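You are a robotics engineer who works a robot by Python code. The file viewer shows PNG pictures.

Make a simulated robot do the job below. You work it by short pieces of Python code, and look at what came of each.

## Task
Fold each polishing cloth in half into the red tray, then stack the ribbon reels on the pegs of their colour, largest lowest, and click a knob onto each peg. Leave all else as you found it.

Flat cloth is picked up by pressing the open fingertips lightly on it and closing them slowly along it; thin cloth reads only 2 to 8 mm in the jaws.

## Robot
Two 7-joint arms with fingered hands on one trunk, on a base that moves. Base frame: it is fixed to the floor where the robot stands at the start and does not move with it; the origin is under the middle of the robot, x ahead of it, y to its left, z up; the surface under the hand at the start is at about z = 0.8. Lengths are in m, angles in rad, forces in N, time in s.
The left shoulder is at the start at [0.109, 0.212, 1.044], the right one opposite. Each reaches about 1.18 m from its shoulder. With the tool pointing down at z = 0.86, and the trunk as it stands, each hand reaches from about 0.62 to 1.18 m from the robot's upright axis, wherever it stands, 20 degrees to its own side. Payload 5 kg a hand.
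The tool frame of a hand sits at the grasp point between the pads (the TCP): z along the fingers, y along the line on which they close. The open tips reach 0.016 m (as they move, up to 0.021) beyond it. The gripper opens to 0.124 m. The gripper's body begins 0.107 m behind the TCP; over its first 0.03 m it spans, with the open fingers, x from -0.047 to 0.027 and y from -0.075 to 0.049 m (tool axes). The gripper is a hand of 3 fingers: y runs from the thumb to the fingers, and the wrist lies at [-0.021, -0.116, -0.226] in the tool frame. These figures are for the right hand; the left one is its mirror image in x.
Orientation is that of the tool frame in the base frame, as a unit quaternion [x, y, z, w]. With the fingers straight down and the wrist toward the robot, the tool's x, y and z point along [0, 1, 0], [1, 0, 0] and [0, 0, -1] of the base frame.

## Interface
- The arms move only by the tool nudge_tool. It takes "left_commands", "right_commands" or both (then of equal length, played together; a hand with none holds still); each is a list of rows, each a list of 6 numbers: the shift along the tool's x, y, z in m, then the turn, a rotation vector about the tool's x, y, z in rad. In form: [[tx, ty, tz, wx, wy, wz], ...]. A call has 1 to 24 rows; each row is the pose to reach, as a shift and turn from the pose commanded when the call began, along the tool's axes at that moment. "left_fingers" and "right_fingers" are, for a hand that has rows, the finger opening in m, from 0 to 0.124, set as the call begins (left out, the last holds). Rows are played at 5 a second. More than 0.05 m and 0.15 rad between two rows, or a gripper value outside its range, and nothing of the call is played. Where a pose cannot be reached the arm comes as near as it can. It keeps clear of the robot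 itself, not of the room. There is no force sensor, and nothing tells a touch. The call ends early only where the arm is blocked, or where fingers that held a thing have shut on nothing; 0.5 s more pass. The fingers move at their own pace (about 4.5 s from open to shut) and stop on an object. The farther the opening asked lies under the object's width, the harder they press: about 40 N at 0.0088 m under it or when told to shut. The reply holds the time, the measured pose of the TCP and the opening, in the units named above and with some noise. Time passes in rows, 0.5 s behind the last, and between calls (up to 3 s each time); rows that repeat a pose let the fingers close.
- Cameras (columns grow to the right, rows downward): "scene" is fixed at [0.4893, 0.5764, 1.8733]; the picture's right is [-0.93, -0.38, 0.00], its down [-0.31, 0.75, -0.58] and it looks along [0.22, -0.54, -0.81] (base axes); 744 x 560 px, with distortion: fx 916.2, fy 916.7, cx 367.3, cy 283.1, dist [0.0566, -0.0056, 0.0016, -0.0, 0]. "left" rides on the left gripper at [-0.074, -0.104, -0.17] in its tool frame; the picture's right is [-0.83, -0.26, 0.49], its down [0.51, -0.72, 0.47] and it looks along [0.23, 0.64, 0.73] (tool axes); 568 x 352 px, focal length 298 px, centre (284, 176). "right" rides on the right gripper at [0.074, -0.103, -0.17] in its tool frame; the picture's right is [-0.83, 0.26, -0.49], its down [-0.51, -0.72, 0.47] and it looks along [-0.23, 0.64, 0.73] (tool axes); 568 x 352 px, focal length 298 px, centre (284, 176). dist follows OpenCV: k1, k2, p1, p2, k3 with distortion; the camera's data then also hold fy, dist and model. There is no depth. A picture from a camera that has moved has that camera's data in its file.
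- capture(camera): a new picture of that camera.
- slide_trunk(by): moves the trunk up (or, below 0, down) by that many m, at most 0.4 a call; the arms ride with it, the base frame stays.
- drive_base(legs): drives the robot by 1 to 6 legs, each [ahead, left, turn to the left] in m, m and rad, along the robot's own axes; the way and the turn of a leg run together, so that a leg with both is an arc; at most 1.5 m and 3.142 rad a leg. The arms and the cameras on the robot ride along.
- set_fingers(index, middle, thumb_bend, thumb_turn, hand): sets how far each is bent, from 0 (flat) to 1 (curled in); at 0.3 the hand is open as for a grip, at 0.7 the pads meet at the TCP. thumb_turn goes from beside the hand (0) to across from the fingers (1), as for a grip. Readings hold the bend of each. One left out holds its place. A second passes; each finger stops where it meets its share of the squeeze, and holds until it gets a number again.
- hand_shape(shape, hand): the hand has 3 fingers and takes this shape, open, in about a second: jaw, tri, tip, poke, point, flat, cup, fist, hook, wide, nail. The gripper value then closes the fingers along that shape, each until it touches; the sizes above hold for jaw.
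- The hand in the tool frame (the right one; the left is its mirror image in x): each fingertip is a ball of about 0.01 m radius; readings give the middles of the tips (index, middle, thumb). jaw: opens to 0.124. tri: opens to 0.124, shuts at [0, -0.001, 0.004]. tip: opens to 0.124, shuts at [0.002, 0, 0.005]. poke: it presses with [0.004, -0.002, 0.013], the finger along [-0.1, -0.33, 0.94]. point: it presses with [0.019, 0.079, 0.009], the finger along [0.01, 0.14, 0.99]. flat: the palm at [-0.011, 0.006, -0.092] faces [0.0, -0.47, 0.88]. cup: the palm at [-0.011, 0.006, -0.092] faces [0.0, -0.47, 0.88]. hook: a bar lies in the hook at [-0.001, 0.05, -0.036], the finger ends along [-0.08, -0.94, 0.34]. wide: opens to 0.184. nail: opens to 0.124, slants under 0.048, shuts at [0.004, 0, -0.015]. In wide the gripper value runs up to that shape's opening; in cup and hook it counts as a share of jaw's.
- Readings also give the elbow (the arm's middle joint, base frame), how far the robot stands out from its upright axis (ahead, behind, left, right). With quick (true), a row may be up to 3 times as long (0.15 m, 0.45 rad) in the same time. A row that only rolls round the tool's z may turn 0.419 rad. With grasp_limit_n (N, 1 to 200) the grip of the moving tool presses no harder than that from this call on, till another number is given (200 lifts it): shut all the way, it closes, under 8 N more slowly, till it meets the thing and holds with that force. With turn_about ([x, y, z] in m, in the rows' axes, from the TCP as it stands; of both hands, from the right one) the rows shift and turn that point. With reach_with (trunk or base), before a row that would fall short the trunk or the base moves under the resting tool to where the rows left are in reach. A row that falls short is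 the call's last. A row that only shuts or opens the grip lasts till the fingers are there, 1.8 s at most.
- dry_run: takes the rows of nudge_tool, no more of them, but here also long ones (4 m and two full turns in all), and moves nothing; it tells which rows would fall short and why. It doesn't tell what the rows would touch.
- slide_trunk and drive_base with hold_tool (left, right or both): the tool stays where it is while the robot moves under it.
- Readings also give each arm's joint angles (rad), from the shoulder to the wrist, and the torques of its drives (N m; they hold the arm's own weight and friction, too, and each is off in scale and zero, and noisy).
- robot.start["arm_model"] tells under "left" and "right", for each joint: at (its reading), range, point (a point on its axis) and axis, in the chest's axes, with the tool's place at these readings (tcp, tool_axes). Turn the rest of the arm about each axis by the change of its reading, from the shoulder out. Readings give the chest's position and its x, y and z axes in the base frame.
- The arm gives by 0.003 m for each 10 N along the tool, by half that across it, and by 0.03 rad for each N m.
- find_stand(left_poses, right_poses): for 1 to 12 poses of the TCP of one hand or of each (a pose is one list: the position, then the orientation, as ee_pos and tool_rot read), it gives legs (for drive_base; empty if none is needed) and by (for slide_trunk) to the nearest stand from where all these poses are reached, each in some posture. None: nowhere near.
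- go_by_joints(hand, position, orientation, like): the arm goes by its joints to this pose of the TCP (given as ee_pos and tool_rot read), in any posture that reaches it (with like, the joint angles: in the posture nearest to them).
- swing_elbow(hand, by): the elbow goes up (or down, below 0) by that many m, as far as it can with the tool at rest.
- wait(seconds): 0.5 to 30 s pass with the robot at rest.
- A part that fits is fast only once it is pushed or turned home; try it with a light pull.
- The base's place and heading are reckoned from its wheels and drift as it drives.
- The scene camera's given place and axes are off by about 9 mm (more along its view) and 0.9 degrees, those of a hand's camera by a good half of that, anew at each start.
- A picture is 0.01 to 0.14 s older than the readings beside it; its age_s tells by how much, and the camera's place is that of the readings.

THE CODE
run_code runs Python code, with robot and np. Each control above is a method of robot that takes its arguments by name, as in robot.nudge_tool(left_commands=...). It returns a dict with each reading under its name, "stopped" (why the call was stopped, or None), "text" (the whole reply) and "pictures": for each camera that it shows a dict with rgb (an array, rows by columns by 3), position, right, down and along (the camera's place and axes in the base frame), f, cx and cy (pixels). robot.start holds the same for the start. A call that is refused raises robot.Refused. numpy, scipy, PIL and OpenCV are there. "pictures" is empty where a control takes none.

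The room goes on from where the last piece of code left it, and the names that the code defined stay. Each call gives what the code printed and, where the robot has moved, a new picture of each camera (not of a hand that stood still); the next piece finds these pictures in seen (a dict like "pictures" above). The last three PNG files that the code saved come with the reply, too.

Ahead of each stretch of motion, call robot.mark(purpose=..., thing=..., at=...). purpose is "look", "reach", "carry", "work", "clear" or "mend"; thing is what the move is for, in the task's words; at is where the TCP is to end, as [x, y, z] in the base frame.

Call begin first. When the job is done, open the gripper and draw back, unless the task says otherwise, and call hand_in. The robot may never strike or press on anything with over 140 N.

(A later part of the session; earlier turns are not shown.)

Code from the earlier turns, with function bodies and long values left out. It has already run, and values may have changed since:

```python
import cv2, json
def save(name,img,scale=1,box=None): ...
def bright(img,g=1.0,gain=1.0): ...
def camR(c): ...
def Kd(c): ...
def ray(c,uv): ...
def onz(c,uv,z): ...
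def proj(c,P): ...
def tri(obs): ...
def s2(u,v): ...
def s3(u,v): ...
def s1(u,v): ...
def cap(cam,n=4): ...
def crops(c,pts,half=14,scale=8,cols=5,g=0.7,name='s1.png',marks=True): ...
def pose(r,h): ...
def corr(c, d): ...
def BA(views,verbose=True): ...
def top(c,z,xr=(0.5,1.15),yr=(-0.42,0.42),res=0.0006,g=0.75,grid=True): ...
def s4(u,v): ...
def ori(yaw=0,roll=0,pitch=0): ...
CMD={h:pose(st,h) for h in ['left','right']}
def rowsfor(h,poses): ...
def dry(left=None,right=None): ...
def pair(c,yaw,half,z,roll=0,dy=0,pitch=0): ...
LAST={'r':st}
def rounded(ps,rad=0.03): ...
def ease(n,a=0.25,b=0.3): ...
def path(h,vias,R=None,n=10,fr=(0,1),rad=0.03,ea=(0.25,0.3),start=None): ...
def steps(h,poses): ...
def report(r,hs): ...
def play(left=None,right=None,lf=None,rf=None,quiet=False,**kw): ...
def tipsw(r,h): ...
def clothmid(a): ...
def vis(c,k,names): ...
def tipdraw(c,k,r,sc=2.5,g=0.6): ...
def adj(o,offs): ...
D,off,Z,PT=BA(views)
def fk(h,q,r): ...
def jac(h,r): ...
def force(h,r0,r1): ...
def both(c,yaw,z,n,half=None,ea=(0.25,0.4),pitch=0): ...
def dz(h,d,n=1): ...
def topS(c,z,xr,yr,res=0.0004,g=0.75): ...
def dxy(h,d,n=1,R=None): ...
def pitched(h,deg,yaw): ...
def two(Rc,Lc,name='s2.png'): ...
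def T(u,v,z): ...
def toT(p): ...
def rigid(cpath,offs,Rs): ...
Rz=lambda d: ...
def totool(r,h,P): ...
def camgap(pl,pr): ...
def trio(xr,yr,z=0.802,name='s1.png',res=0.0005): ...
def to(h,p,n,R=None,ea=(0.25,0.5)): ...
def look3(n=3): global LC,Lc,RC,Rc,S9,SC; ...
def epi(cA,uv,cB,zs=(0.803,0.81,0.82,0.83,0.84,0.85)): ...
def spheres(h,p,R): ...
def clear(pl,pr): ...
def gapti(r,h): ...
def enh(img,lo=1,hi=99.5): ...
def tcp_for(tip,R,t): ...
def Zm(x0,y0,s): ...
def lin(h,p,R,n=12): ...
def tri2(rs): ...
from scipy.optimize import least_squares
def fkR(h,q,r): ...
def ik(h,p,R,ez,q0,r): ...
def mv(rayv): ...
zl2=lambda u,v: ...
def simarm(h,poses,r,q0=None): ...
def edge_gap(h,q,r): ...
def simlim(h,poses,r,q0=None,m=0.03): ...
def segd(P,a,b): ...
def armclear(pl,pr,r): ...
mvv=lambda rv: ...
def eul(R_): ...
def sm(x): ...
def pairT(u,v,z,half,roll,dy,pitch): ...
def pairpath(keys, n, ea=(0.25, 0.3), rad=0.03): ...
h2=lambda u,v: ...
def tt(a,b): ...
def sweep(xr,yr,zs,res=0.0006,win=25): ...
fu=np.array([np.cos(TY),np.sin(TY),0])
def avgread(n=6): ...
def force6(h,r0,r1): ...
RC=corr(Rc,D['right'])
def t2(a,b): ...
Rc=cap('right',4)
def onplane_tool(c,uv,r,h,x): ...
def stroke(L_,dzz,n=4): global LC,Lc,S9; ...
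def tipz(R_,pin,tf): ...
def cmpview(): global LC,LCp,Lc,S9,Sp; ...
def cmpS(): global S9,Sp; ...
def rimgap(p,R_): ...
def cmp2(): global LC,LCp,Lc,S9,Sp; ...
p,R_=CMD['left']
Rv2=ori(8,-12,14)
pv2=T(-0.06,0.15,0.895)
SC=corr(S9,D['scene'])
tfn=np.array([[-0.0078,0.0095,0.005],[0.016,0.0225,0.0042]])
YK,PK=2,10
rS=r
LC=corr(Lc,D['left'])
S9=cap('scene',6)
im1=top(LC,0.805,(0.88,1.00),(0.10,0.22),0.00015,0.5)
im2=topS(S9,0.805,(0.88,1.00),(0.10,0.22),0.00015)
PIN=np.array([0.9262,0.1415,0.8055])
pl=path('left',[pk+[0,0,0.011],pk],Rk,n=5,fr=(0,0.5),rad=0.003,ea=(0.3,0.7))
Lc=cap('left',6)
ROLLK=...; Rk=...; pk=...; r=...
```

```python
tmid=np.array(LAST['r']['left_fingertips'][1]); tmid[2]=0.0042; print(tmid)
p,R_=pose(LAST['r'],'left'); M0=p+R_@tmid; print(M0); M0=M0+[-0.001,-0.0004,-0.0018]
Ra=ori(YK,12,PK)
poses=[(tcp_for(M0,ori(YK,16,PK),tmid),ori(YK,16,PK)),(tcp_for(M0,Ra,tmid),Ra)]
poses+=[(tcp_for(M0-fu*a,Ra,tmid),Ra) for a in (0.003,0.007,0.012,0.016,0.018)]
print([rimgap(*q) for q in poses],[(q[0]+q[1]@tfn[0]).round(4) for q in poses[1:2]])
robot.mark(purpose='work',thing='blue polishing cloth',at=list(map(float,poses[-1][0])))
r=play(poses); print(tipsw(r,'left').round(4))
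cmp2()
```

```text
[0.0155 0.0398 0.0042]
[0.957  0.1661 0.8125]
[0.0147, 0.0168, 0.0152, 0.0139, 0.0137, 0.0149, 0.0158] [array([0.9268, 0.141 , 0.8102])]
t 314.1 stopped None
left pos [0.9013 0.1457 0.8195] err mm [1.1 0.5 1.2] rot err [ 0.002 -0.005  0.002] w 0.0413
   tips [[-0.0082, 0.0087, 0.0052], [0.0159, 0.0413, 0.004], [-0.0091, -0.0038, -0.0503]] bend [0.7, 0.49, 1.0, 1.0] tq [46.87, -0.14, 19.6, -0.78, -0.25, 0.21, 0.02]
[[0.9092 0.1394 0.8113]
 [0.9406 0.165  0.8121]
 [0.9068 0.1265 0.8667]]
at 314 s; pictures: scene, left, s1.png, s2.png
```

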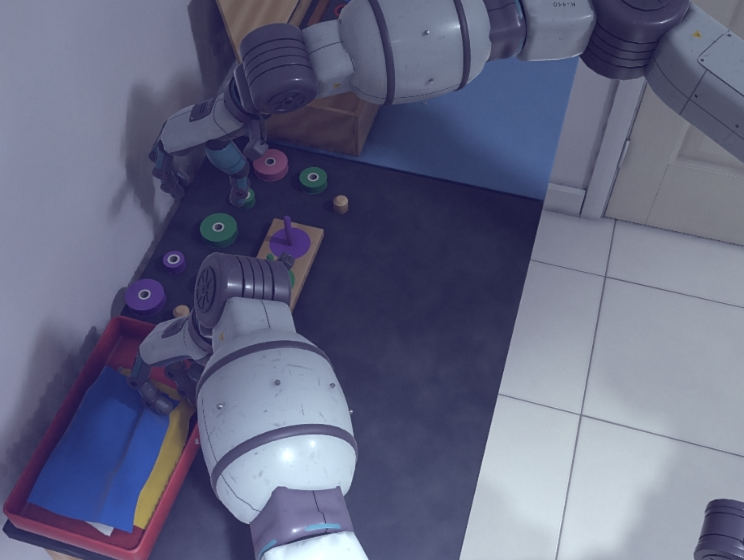

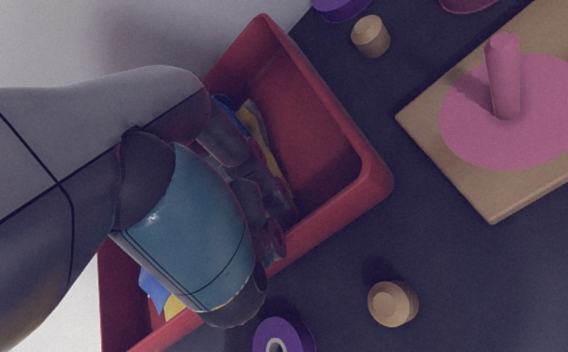

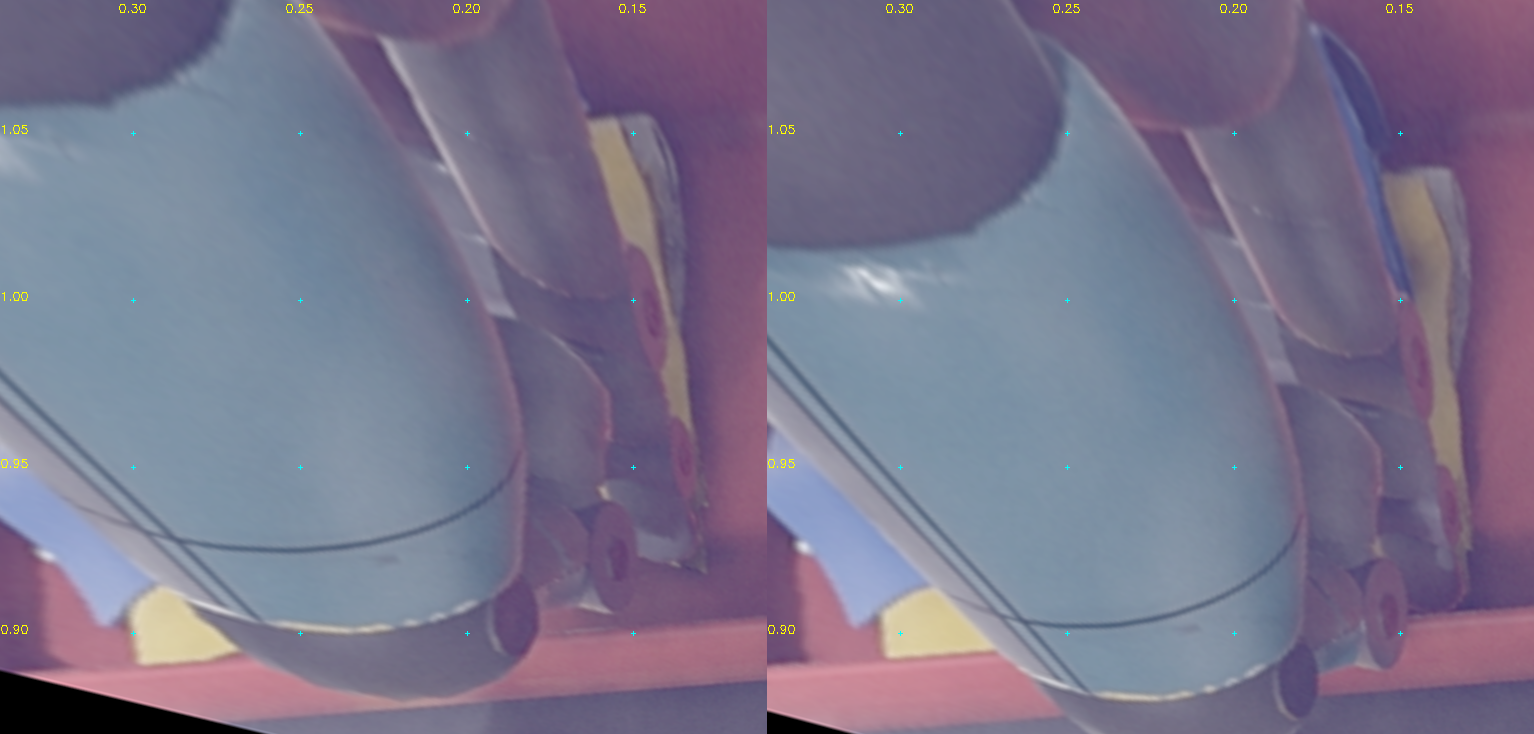

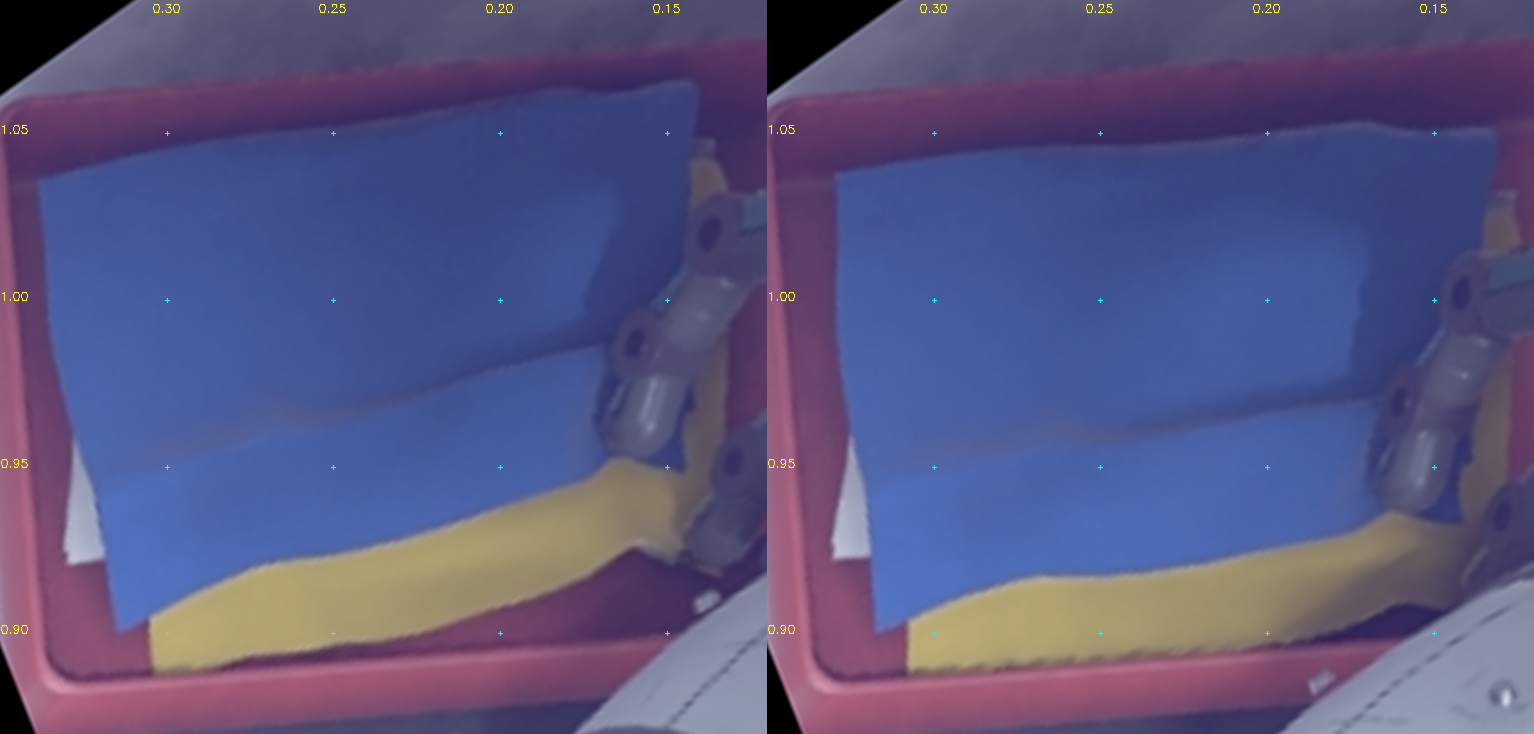

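```python
p,R_=CMD['left']
Rw=ori(5,2,10)
a=tcp_for(np.array([0.932,0.222,0.8155]),Rw,tmid); b=tcp_for(np.array([0.955,0.2243,0.816]),Rw,tmid); c=tcp_for(np.array([0.985,0.2272,0.8185]),Rw,tmid)
pl=path('left',[p+[0,0,0.018],a+[0,0,0.018],a],Rw,n=8,fr=(0.15,0.8),rad=0.012,ea=(0.25,0.4))
pl+=path('left',[b,c],Rw,n=8,rad=0.005,start=pl[-1],ea=(0.25,0.25))
print(steps('left',pl),min(rimgap(*q) for q in pl),(a+Rw@tfn[0]).round(4),toT(a+Rw@tfn[0]))
robot.mark(purpose='work',thing='blue polishing cloth',at=list(map(float,c)))
r=play(pl); print(tipsw(r,'left').round(4))
cmp2()
```

```text
(np.float64(0.015368538106930719), 0.050503099428371306) 0.02 [0.9042 0.196  0.8192] [-0.0605 -0.0091]
t 317.8 stopped None
left pos [0.9489 0.2089 0.8297] err mm [0.8 0.9 0.7] rot err [ 0.001 -0.003 -0.001] w 0.0413
   tips [[-0.0082, 0.0087, 0.0052], [0.0161, 0.0422, 0.0054], [-0.0091, -0.0038, -0.0503]] bend [0.7, 0.49, 1.0, 1.0] tq [50.33, 0.39, 20.84, 0.21, -0.55, 0.69, -0.1]
[[0.9572 0.2016 0.8228]
 [0.988  0.2289 0.8178]
 [0.9547 0.1985 0.8796]]
at 318 s; pictures: scene, left, s1.png, s2.png
```

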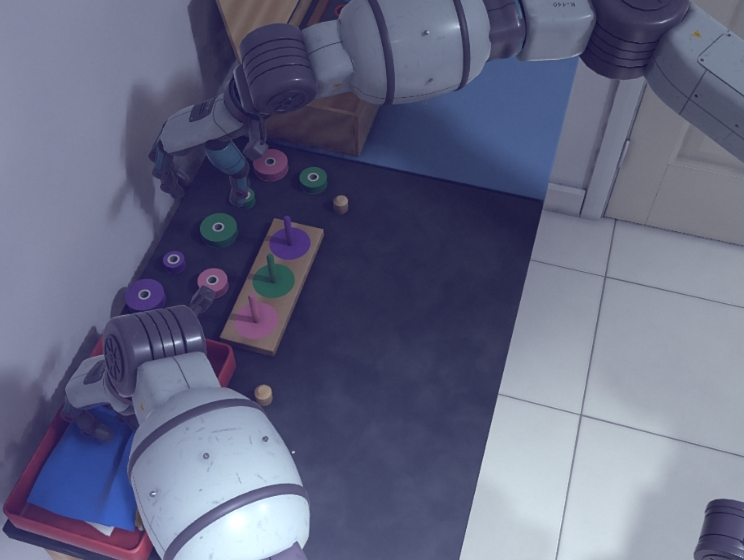

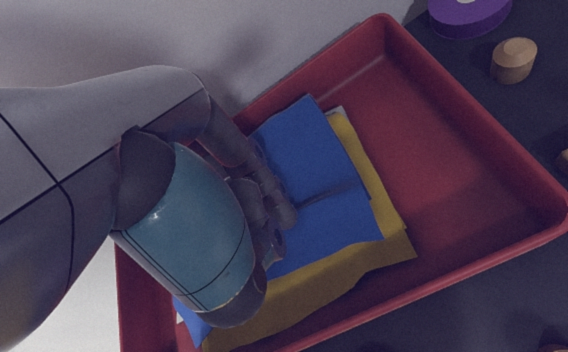

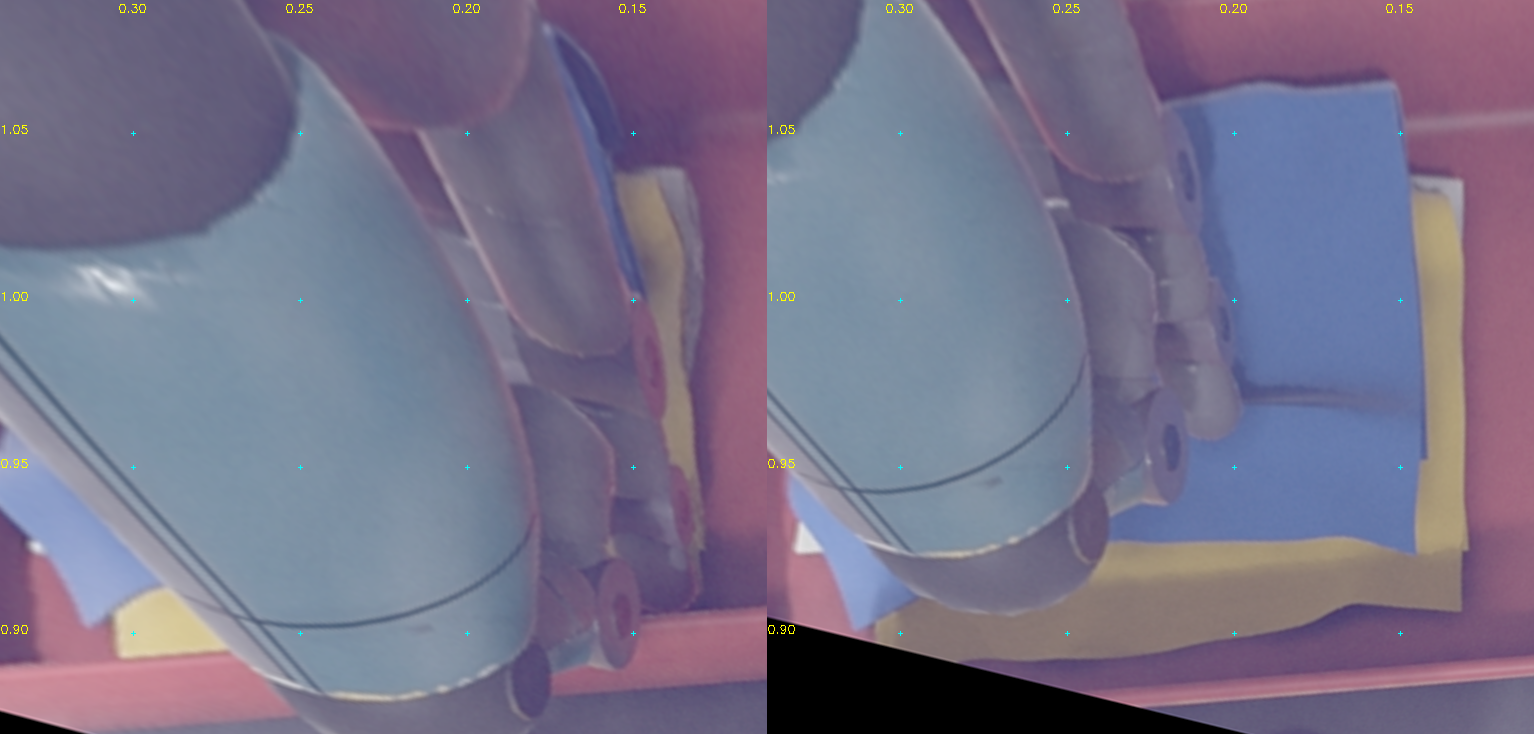

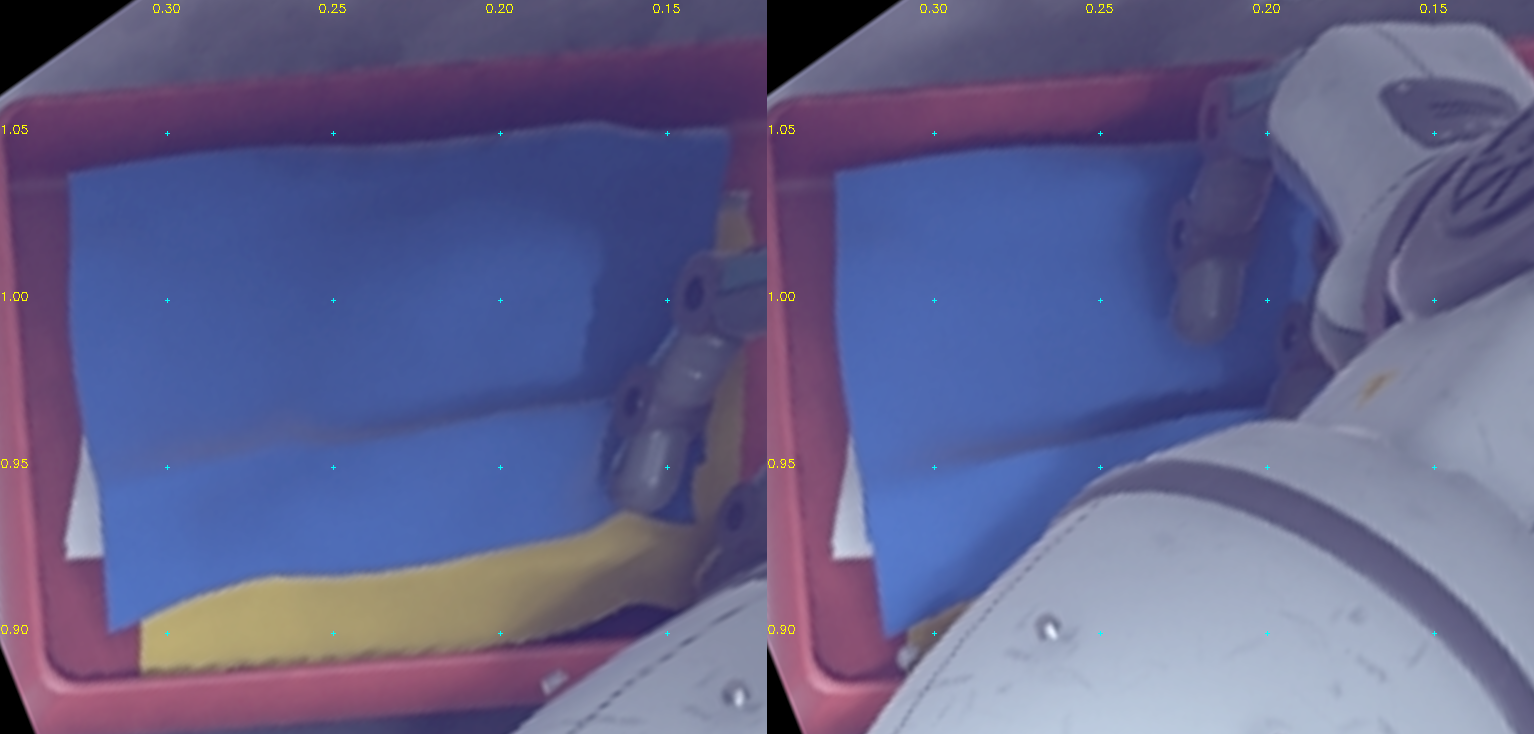

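```python
p,R_=CMD['left']; rS=LAST['r']
pl=[(p+fu*a+[0,0,b],R_) for a,b in [(0.001,-0.0012),(0.004,-0.0015),(0.008,-0.0015),(0.012,-0.0013),(0.015,-0.001)]]
r=play(pl); print(force('left',rS,r).round(2),tipsw(r,'left').round(4))
cmp2()
```

```text
t 320.5 stopped None
left pos [0.9637 0.2102 0.8286] err mm [0.7 0.7 0.6] rot err [ 0.003 -0.002 -0.001] w 0.0413
   tips [[-0.0082, 0.0087, 0.0052], [0.0161, 0.0422, 0.0054], [-0.0091, -0.0038, -0.0503]] bend [0.7, 0.49, 1.0, 1.0] tq [51.65, 0.34, 20.67, -0.05, -0.61, 0.62, -0.05]
[ 0.3  -0.3  -1.16] [[0.972  0.2029 0.8217]
 [1.0028 0.2302 0.8166]
 [0.9695 0.1997 0.8784]]
at 321 s; pictures: scene, left, s1.png, s2.png
```

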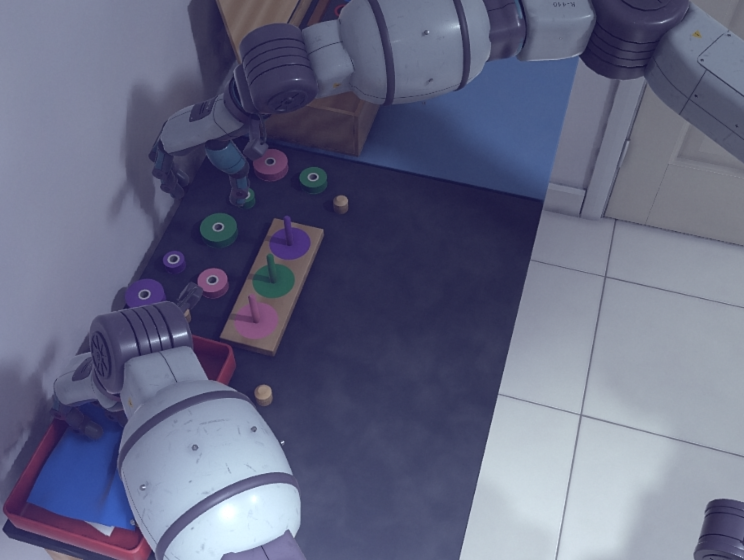

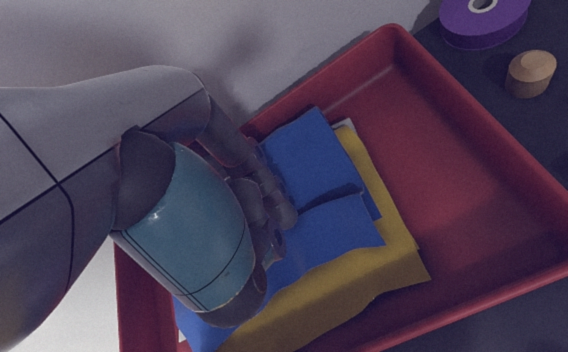

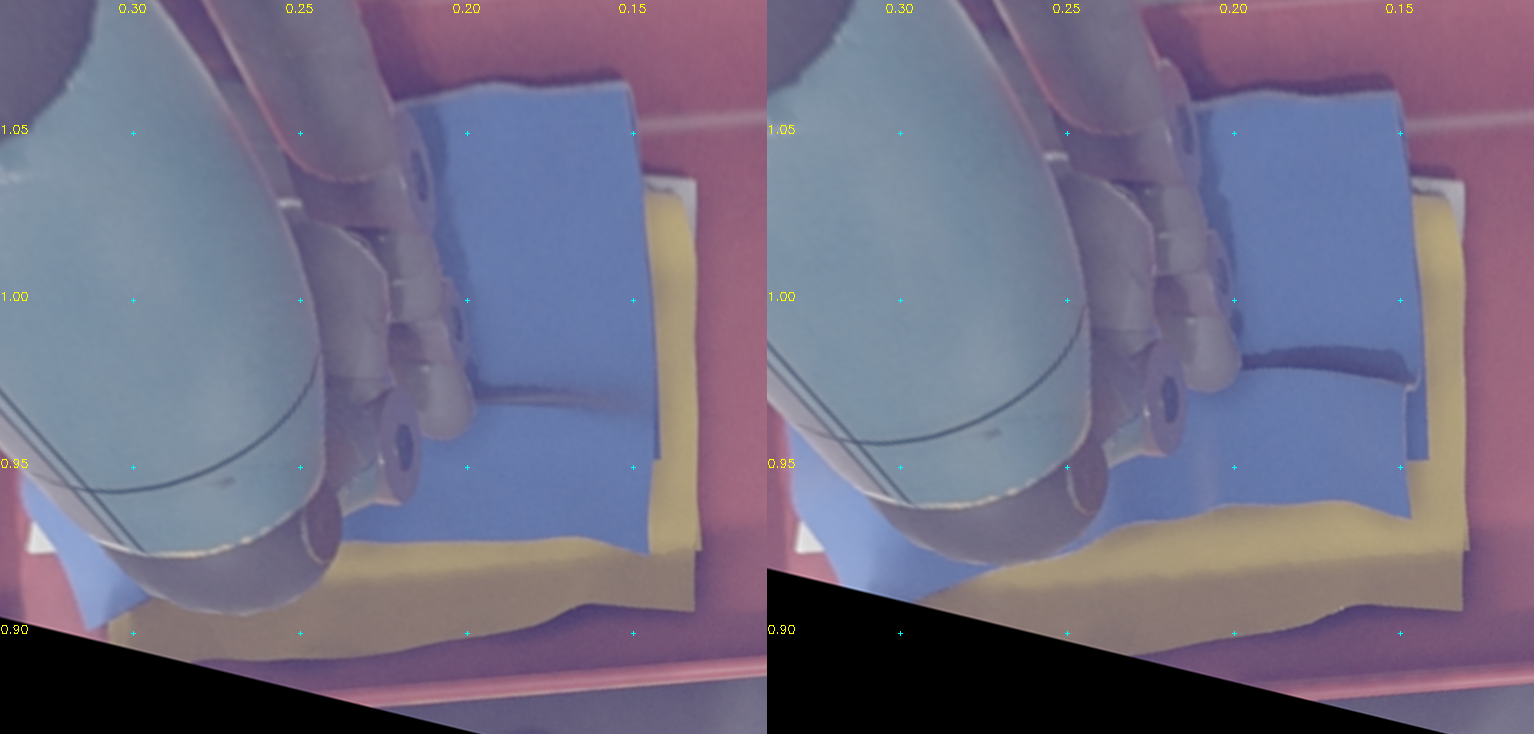

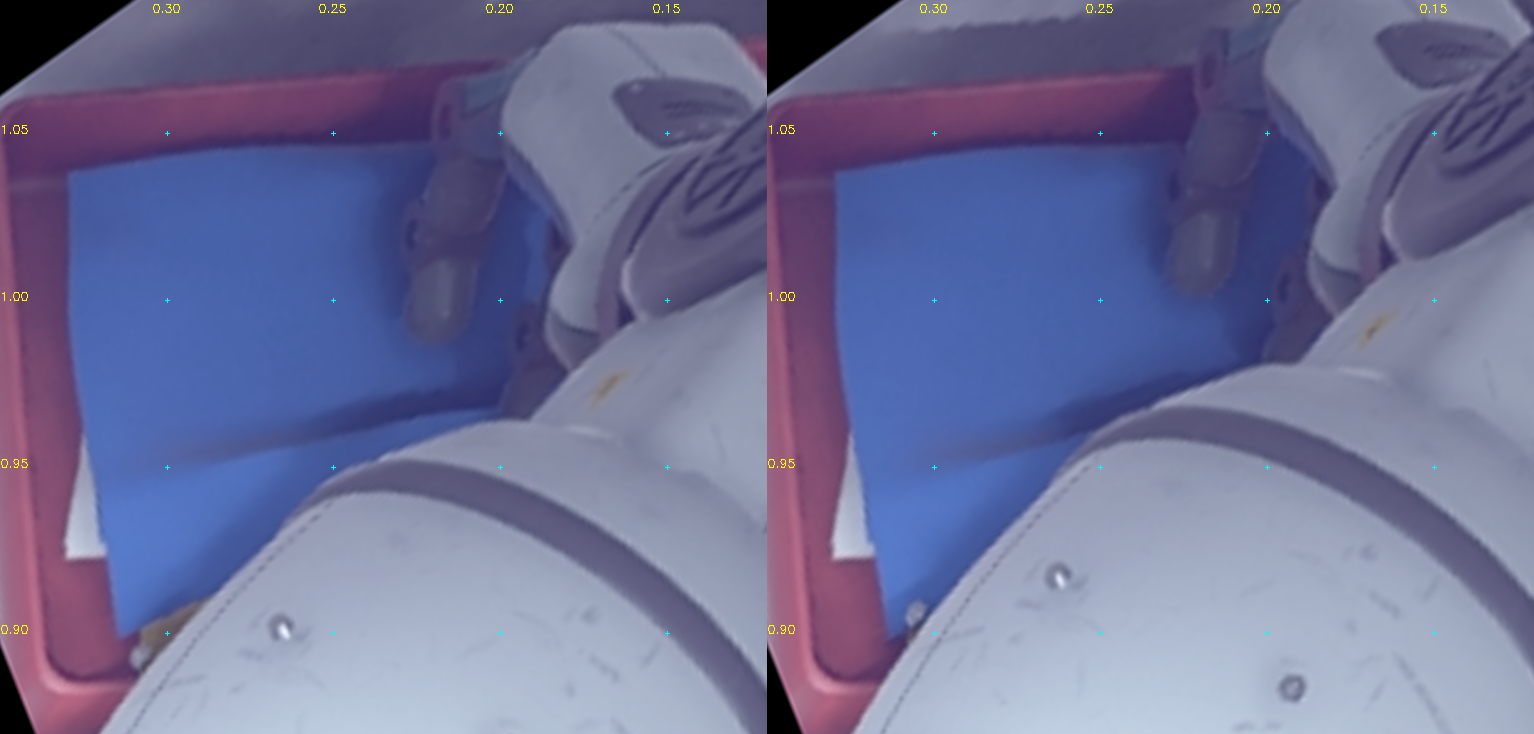

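```python
import inspect
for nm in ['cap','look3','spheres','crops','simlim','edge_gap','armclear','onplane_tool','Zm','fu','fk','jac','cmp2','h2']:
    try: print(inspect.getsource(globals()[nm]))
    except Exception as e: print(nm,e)
look3(4)
save('s1.png',bright(S9['rgb'],0.8),2)
two(Rc,Lc,'s2.png')
save('s3.png',top(SC,0.817,(0.78,1.13),(-0.36,0.36),0.0005,0.8))
```

```text
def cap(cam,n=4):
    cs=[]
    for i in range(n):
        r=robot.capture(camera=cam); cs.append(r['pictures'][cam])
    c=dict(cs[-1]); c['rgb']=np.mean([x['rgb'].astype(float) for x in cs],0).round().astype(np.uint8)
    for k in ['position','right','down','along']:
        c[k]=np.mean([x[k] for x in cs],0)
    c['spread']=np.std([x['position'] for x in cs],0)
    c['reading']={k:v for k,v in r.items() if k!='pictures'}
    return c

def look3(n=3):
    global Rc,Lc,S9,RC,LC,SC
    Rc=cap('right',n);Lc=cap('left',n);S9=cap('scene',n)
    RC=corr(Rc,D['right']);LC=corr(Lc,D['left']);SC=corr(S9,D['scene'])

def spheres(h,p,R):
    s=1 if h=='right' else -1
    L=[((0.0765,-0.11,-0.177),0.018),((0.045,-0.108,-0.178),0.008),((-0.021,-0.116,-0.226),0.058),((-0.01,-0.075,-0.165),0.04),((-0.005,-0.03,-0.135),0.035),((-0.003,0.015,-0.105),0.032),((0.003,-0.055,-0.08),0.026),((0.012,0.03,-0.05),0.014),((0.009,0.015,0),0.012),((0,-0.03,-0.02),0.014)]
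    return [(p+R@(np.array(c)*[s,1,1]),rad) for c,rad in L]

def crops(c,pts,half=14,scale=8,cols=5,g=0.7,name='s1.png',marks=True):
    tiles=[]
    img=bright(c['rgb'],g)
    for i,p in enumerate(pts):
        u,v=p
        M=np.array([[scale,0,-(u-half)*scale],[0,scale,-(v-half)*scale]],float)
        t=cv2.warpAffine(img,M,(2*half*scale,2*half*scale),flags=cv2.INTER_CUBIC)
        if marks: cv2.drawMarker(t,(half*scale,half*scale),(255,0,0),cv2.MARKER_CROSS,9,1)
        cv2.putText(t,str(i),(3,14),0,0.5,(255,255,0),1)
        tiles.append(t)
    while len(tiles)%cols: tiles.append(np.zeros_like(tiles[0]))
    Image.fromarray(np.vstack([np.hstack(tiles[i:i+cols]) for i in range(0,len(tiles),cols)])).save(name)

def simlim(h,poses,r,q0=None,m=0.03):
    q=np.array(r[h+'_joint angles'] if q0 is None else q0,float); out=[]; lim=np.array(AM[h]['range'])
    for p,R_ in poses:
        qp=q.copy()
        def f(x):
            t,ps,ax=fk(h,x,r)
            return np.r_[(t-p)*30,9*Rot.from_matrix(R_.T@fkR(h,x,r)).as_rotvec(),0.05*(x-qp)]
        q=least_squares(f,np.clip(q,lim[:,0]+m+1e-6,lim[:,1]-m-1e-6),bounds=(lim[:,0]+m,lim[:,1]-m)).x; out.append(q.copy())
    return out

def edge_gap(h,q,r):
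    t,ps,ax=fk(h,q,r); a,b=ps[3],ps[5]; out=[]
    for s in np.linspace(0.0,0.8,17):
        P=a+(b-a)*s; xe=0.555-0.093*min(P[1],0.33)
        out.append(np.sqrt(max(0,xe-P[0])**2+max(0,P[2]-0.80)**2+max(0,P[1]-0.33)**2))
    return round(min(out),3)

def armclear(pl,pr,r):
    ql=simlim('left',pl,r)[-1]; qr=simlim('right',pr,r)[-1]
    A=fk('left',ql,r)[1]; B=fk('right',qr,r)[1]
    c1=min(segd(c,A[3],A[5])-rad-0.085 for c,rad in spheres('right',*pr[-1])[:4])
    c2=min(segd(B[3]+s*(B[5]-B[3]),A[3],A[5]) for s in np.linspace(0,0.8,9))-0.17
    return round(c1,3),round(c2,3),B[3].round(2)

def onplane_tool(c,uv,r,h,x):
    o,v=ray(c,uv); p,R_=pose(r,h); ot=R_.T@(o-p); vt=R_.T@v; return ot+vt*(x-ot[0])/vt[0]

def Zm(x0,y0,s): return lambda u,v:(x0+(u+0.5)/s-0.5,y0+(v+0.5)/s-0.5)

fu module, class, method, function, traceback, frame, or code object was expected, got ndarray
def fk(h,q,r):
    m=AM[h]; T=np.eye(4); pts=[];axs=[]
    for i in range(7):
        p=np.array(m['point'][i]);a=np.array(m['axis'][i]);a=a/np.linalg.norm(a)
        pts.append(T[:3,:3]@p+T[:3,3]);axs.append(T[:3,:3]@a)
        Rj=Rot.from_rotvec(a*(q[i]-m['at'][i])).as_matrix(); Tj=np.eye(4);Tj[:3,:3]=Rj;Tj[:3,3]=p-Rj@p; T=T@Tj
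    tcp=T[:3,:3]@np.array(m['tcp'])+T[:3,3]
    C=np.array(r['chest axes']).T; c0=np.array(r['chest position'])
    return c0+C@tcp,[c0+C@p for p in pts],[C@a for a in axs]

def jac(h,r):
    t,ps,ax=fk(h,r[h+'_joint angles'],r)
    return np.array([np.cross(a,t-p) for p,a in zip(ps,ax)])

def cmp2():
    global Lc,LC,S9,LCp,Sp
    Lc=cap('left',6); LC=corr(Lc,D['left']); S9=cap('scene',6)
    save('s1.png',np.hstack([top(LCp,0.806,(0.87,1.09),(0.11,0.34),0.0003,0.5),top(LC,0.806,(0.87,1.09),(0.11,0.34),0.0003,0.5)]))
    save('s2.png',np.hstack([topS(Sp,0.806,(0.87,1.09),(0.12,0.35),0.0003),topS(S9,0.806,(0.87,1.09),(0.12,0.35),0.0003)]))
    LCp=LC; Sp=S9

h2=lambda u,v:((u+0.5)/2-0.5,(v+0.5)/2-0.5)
at 321 s; pictures: s1.png, s2.png, s3.png
```

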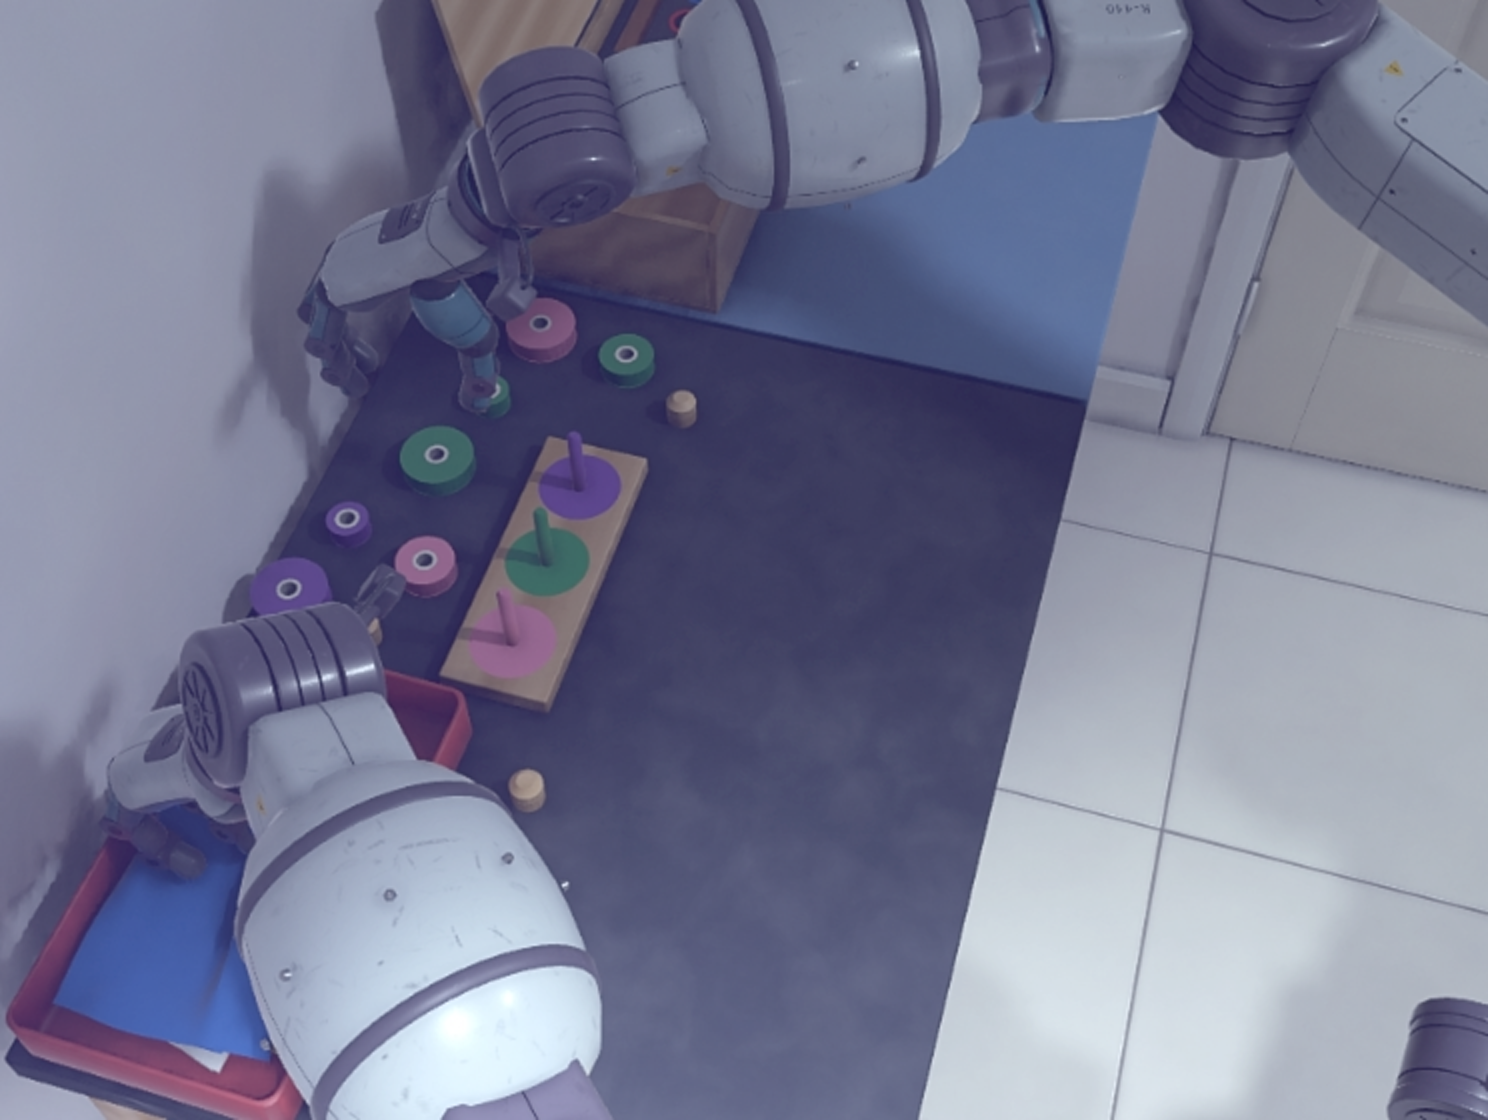

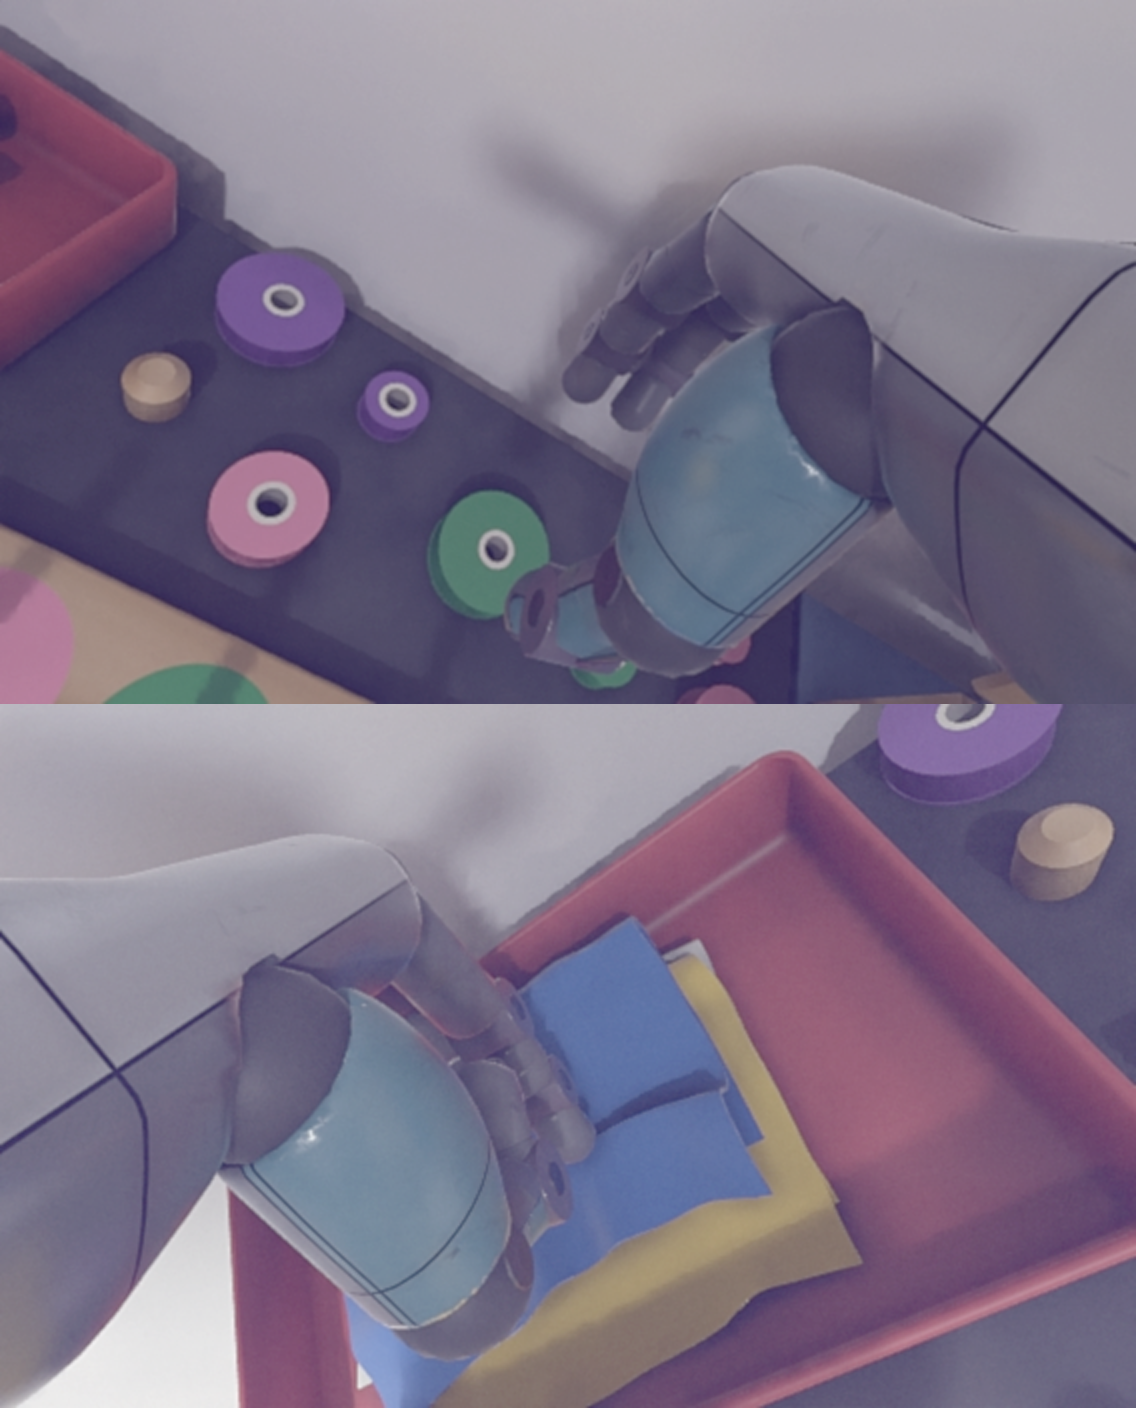

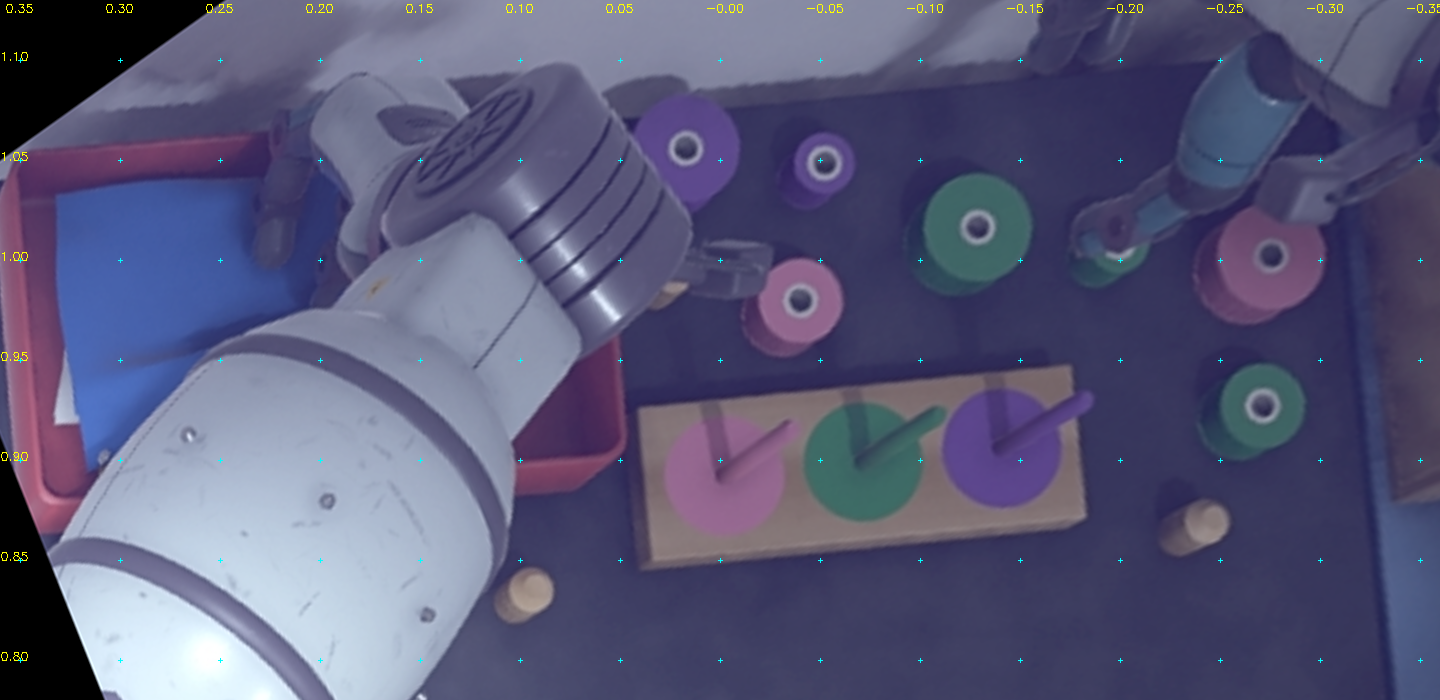

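```python
from scipy.ndimage import map_coordinates, gaussian_filter
def samp(c,P,img=None):
    uv=proj(c,P.reshape(-1,3)); im=c['rgb'].astype(float) if img is None else img
    if im.ndim==2: return map_coordinates(im,[uv[:,1],uv[:,0]],order=3,mode='nearest').reshape(P.shape[:-1])
    return np.stack([map_coordinates(im[...,k],[uv[:,1],uv[:,0]],order=3,mode='nearest') for k in range(3)],-1).reshape(P.shape[:-1]+(3,))
def fitc(c,P0,r0,dr=0.002,mode='white',arcs=(0,360),it=3,n=72,rfix=None,Rp=None):
    # circle edge in the plane through P0 (horizontal, or axes Rp[:,0],Rp[:,1])
    P=np.array(P0,float); ex,ey=(np.array([1,0,0.]),np.array([0,1,0.])) if Rp is None else (Rp[:,0],Rp[:,1])
    an=np.radians(np.linspace(arcs[0],arcs[1],n,endpoint=False)); r=r0
    for k in range(it):
        rs=np.linspace(r-dr,r+dr,41); U=np.cos(an)[:,None]*ex+np.sin(an)[:,None]*ey
        Q=P+U[:,None,:]*rs[None,:,None]; v=samp(c,Q)
        if mode=='white': g=-np.gradient(v.min(-1),axis=1)
        elif mode=='hole': g=np.gradient(v.mean(-1),axis=1)
        else: g=np.linalg.norm(np.gradient(v,axis=1),axis=-1)
        g=gaussian_filter(g,(0,1.5)); j=g.argmax(1); w=g.max(1); ok=(j>0)&(j<40)&(w>0.35*np.median(w))
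        rr=rs[j]; xy=np.stack([rr*np.cos(an),rr*np.sin(an)],1)[ok]
        if rfix is None:
            s=least_squares(lambda x:(np.linalg.norm(xy-x[:2],axis=1)-x[2])*1000,[0,0,r],loss='soft_l1',f_scale=0.15); r=s.x[2]
        else:
            s=least_squares(lambda x:(np.linalg.norm(xy-x[:2],axis=1)-rfix)*1000,[0,0],loss='soft_l1',f_scale=0.15); r=rfix
        P=P+s.x[0]*ex+s.x[1]*ey
    return P,r,np.median(np.abs(s.fun)),ok.sum()
for nm in ['gL','pM','vS','vL']:
    for c,k in [(RC,'R'),(SC,'S')]:
        P,r,e,n=fitc(c,PT[nm],0.0085,0.003); P2,r2,e2,n2=fitc(c,P,0.0052,0.0018,'hole')
        P3,r3,e3,n3=fitc(c,P,{'L':0.026,'M':0.021,'S':0.015}[nm[1]],0.003,'any',arcs=(-100,60))
        print(nm,k,P.round(4),round(r,4),round(e,2),n,'| hole',P2.round(4),round(r2,4),round(e2,2),'| outer',P3.round(4),round(r3,4),round(e3,2))
save('s1.png',np.hstack([top(RC,0.817,(PT[n][0]-0.03,PT[n][0]+0.03),(PT[n][1]-0.03,PT[n][1]+0.03),0.00015,0.7) for n in ['gL','pM','vS']]))
print(LAST['r']['text'])
```

```text
gL R [ 1.0162 -0.1298  0.817 ] 0.0085 0.01 72 | hole [ 1.0163 -0.1298  0.817 ] 0.0056 0.08 | outer [ 1.0166 -0.1297  0.817 ] 0.0263 0.09
gL S [ 1.0167 -0.1287  0.817 ] 0.0085 0.01 72 | hole [ 1.0167 -0.1288  0.817 ] 0.0056 0.09 | outer [ 1.0163 -0.1286  0.817 ] 0.0271 0.15
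pM R [ 0.9797 -0.042   0.817 ] 0.0085 0.01 72 | hole [ 0.9799 -0.042   0.817 ] 0.0056 0.01 | outer [ 0.9796 -0.0419  0.817 ] 0.021 0.01
pM S [ 0.9798 -0.0401  0.817 ] 0.0085 0.13 72 | hole [ 0.9801 -0.04    0.817 ] 0.0057 0.09 | outer [ 0.9801 -0.0403  0.817 ] 0.0207 0.15
vS R [ 1.0479 -0.054   0.817 ] 0.0086 0.01 72 | hole [ 1.0481 -0.054   0.817 ] 0.0056 0.08 | outer [ 1.0479 -0.054   0.817 ] 0.0149 0.02
vS S [ 1.0487 -0.0521  0.817 ] 0.0086 0.15 72 | hole [ 1.0487 -0.0523  0.817 ] 0.0056 0.09 | outer [ 1.0487 -0.052   0.817 ] 0.015 0.01
vL R [1.0552 0.0147 0.817 ] 0.0086 0.02 72 | hole [1.0554 0.0148 0.817 ] 0.0056 0.09 | outer [1.0552 0.0146 0.817 ] 0.0266 0.15
vL S [1.0561 0.0172 0.817 ] 0.0085 0.14 72 | hole [1.0561 0.0172 0.817 ] 0.0059 0.09 | outer [1.0565 0.0171 0.817 ] 0.0266 0.2
t: 320.5
left_ee_pos: [0.9637, 0.2102, 0.8286]
left_tool_rot: [0.672, 0.735, -0.051, -0.072]
left_gripper_width: 0.0413
left_shape: fingers
left_bend: [0.7, 0.49, 1.0, 1.0]
left_fingertips: [[-0.0082, 0.0087, 0.0052], [0.0161, 0.0422, 0.0054], [-0.0091, -0.0038, -0.0503]]
left_joint angles: [2.304, 0.62, -1.621, 1.286, 1.264, -1.257, 0.799]
left_joint torques: [51.65, 0.34, 20.67, -0.05, -0.61, 0.62, -0.05]
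left_elbow: [0.518, 0.4611, 1.0679]
right_ee_pos: [1.0185, -0.1248, 0.8977]
right_tool_rot: [0.655, 0.756, 0.001, -0.001]
right_gripper_width: 0.064
right_shape: jaw
right_bend: [0.49, 0.49, 0.5, 1.0]
right_fingertips: [[0.0077, 0.0429, 0.0051], [-0.0158, 0.0432, 0.0054], [0.0, -0.0435, 0.0041]]
right_joint angles: [2.431, 0.499, -1.745, 1.183, -1.747, 1.011, -2.506]
right_joint torques: [50.96, 0.33, 18.29, -3.31, -0.35, -1.4, 0.32]
right_elbow: [0.5391, -0.409, 1.121]
left joints allow a turn about the tool's z of: [1.571, -1.745]
trunk travel left (down, up): [-0.232, 0.331]
robot x, y, heading: [0.001, 0.0007, -0.001]
stands out: [1.11, 0.3, 0.54, 0.5]
chest position: [0.0929, -0.0001, 1.0562]
chest axes: [[0.7851, 0.0, -0.6194], [0.0, 1.0, 0.0001], [0.6194, 0.0, 0.7851]]
at 321 s; pictures: s1.png
```

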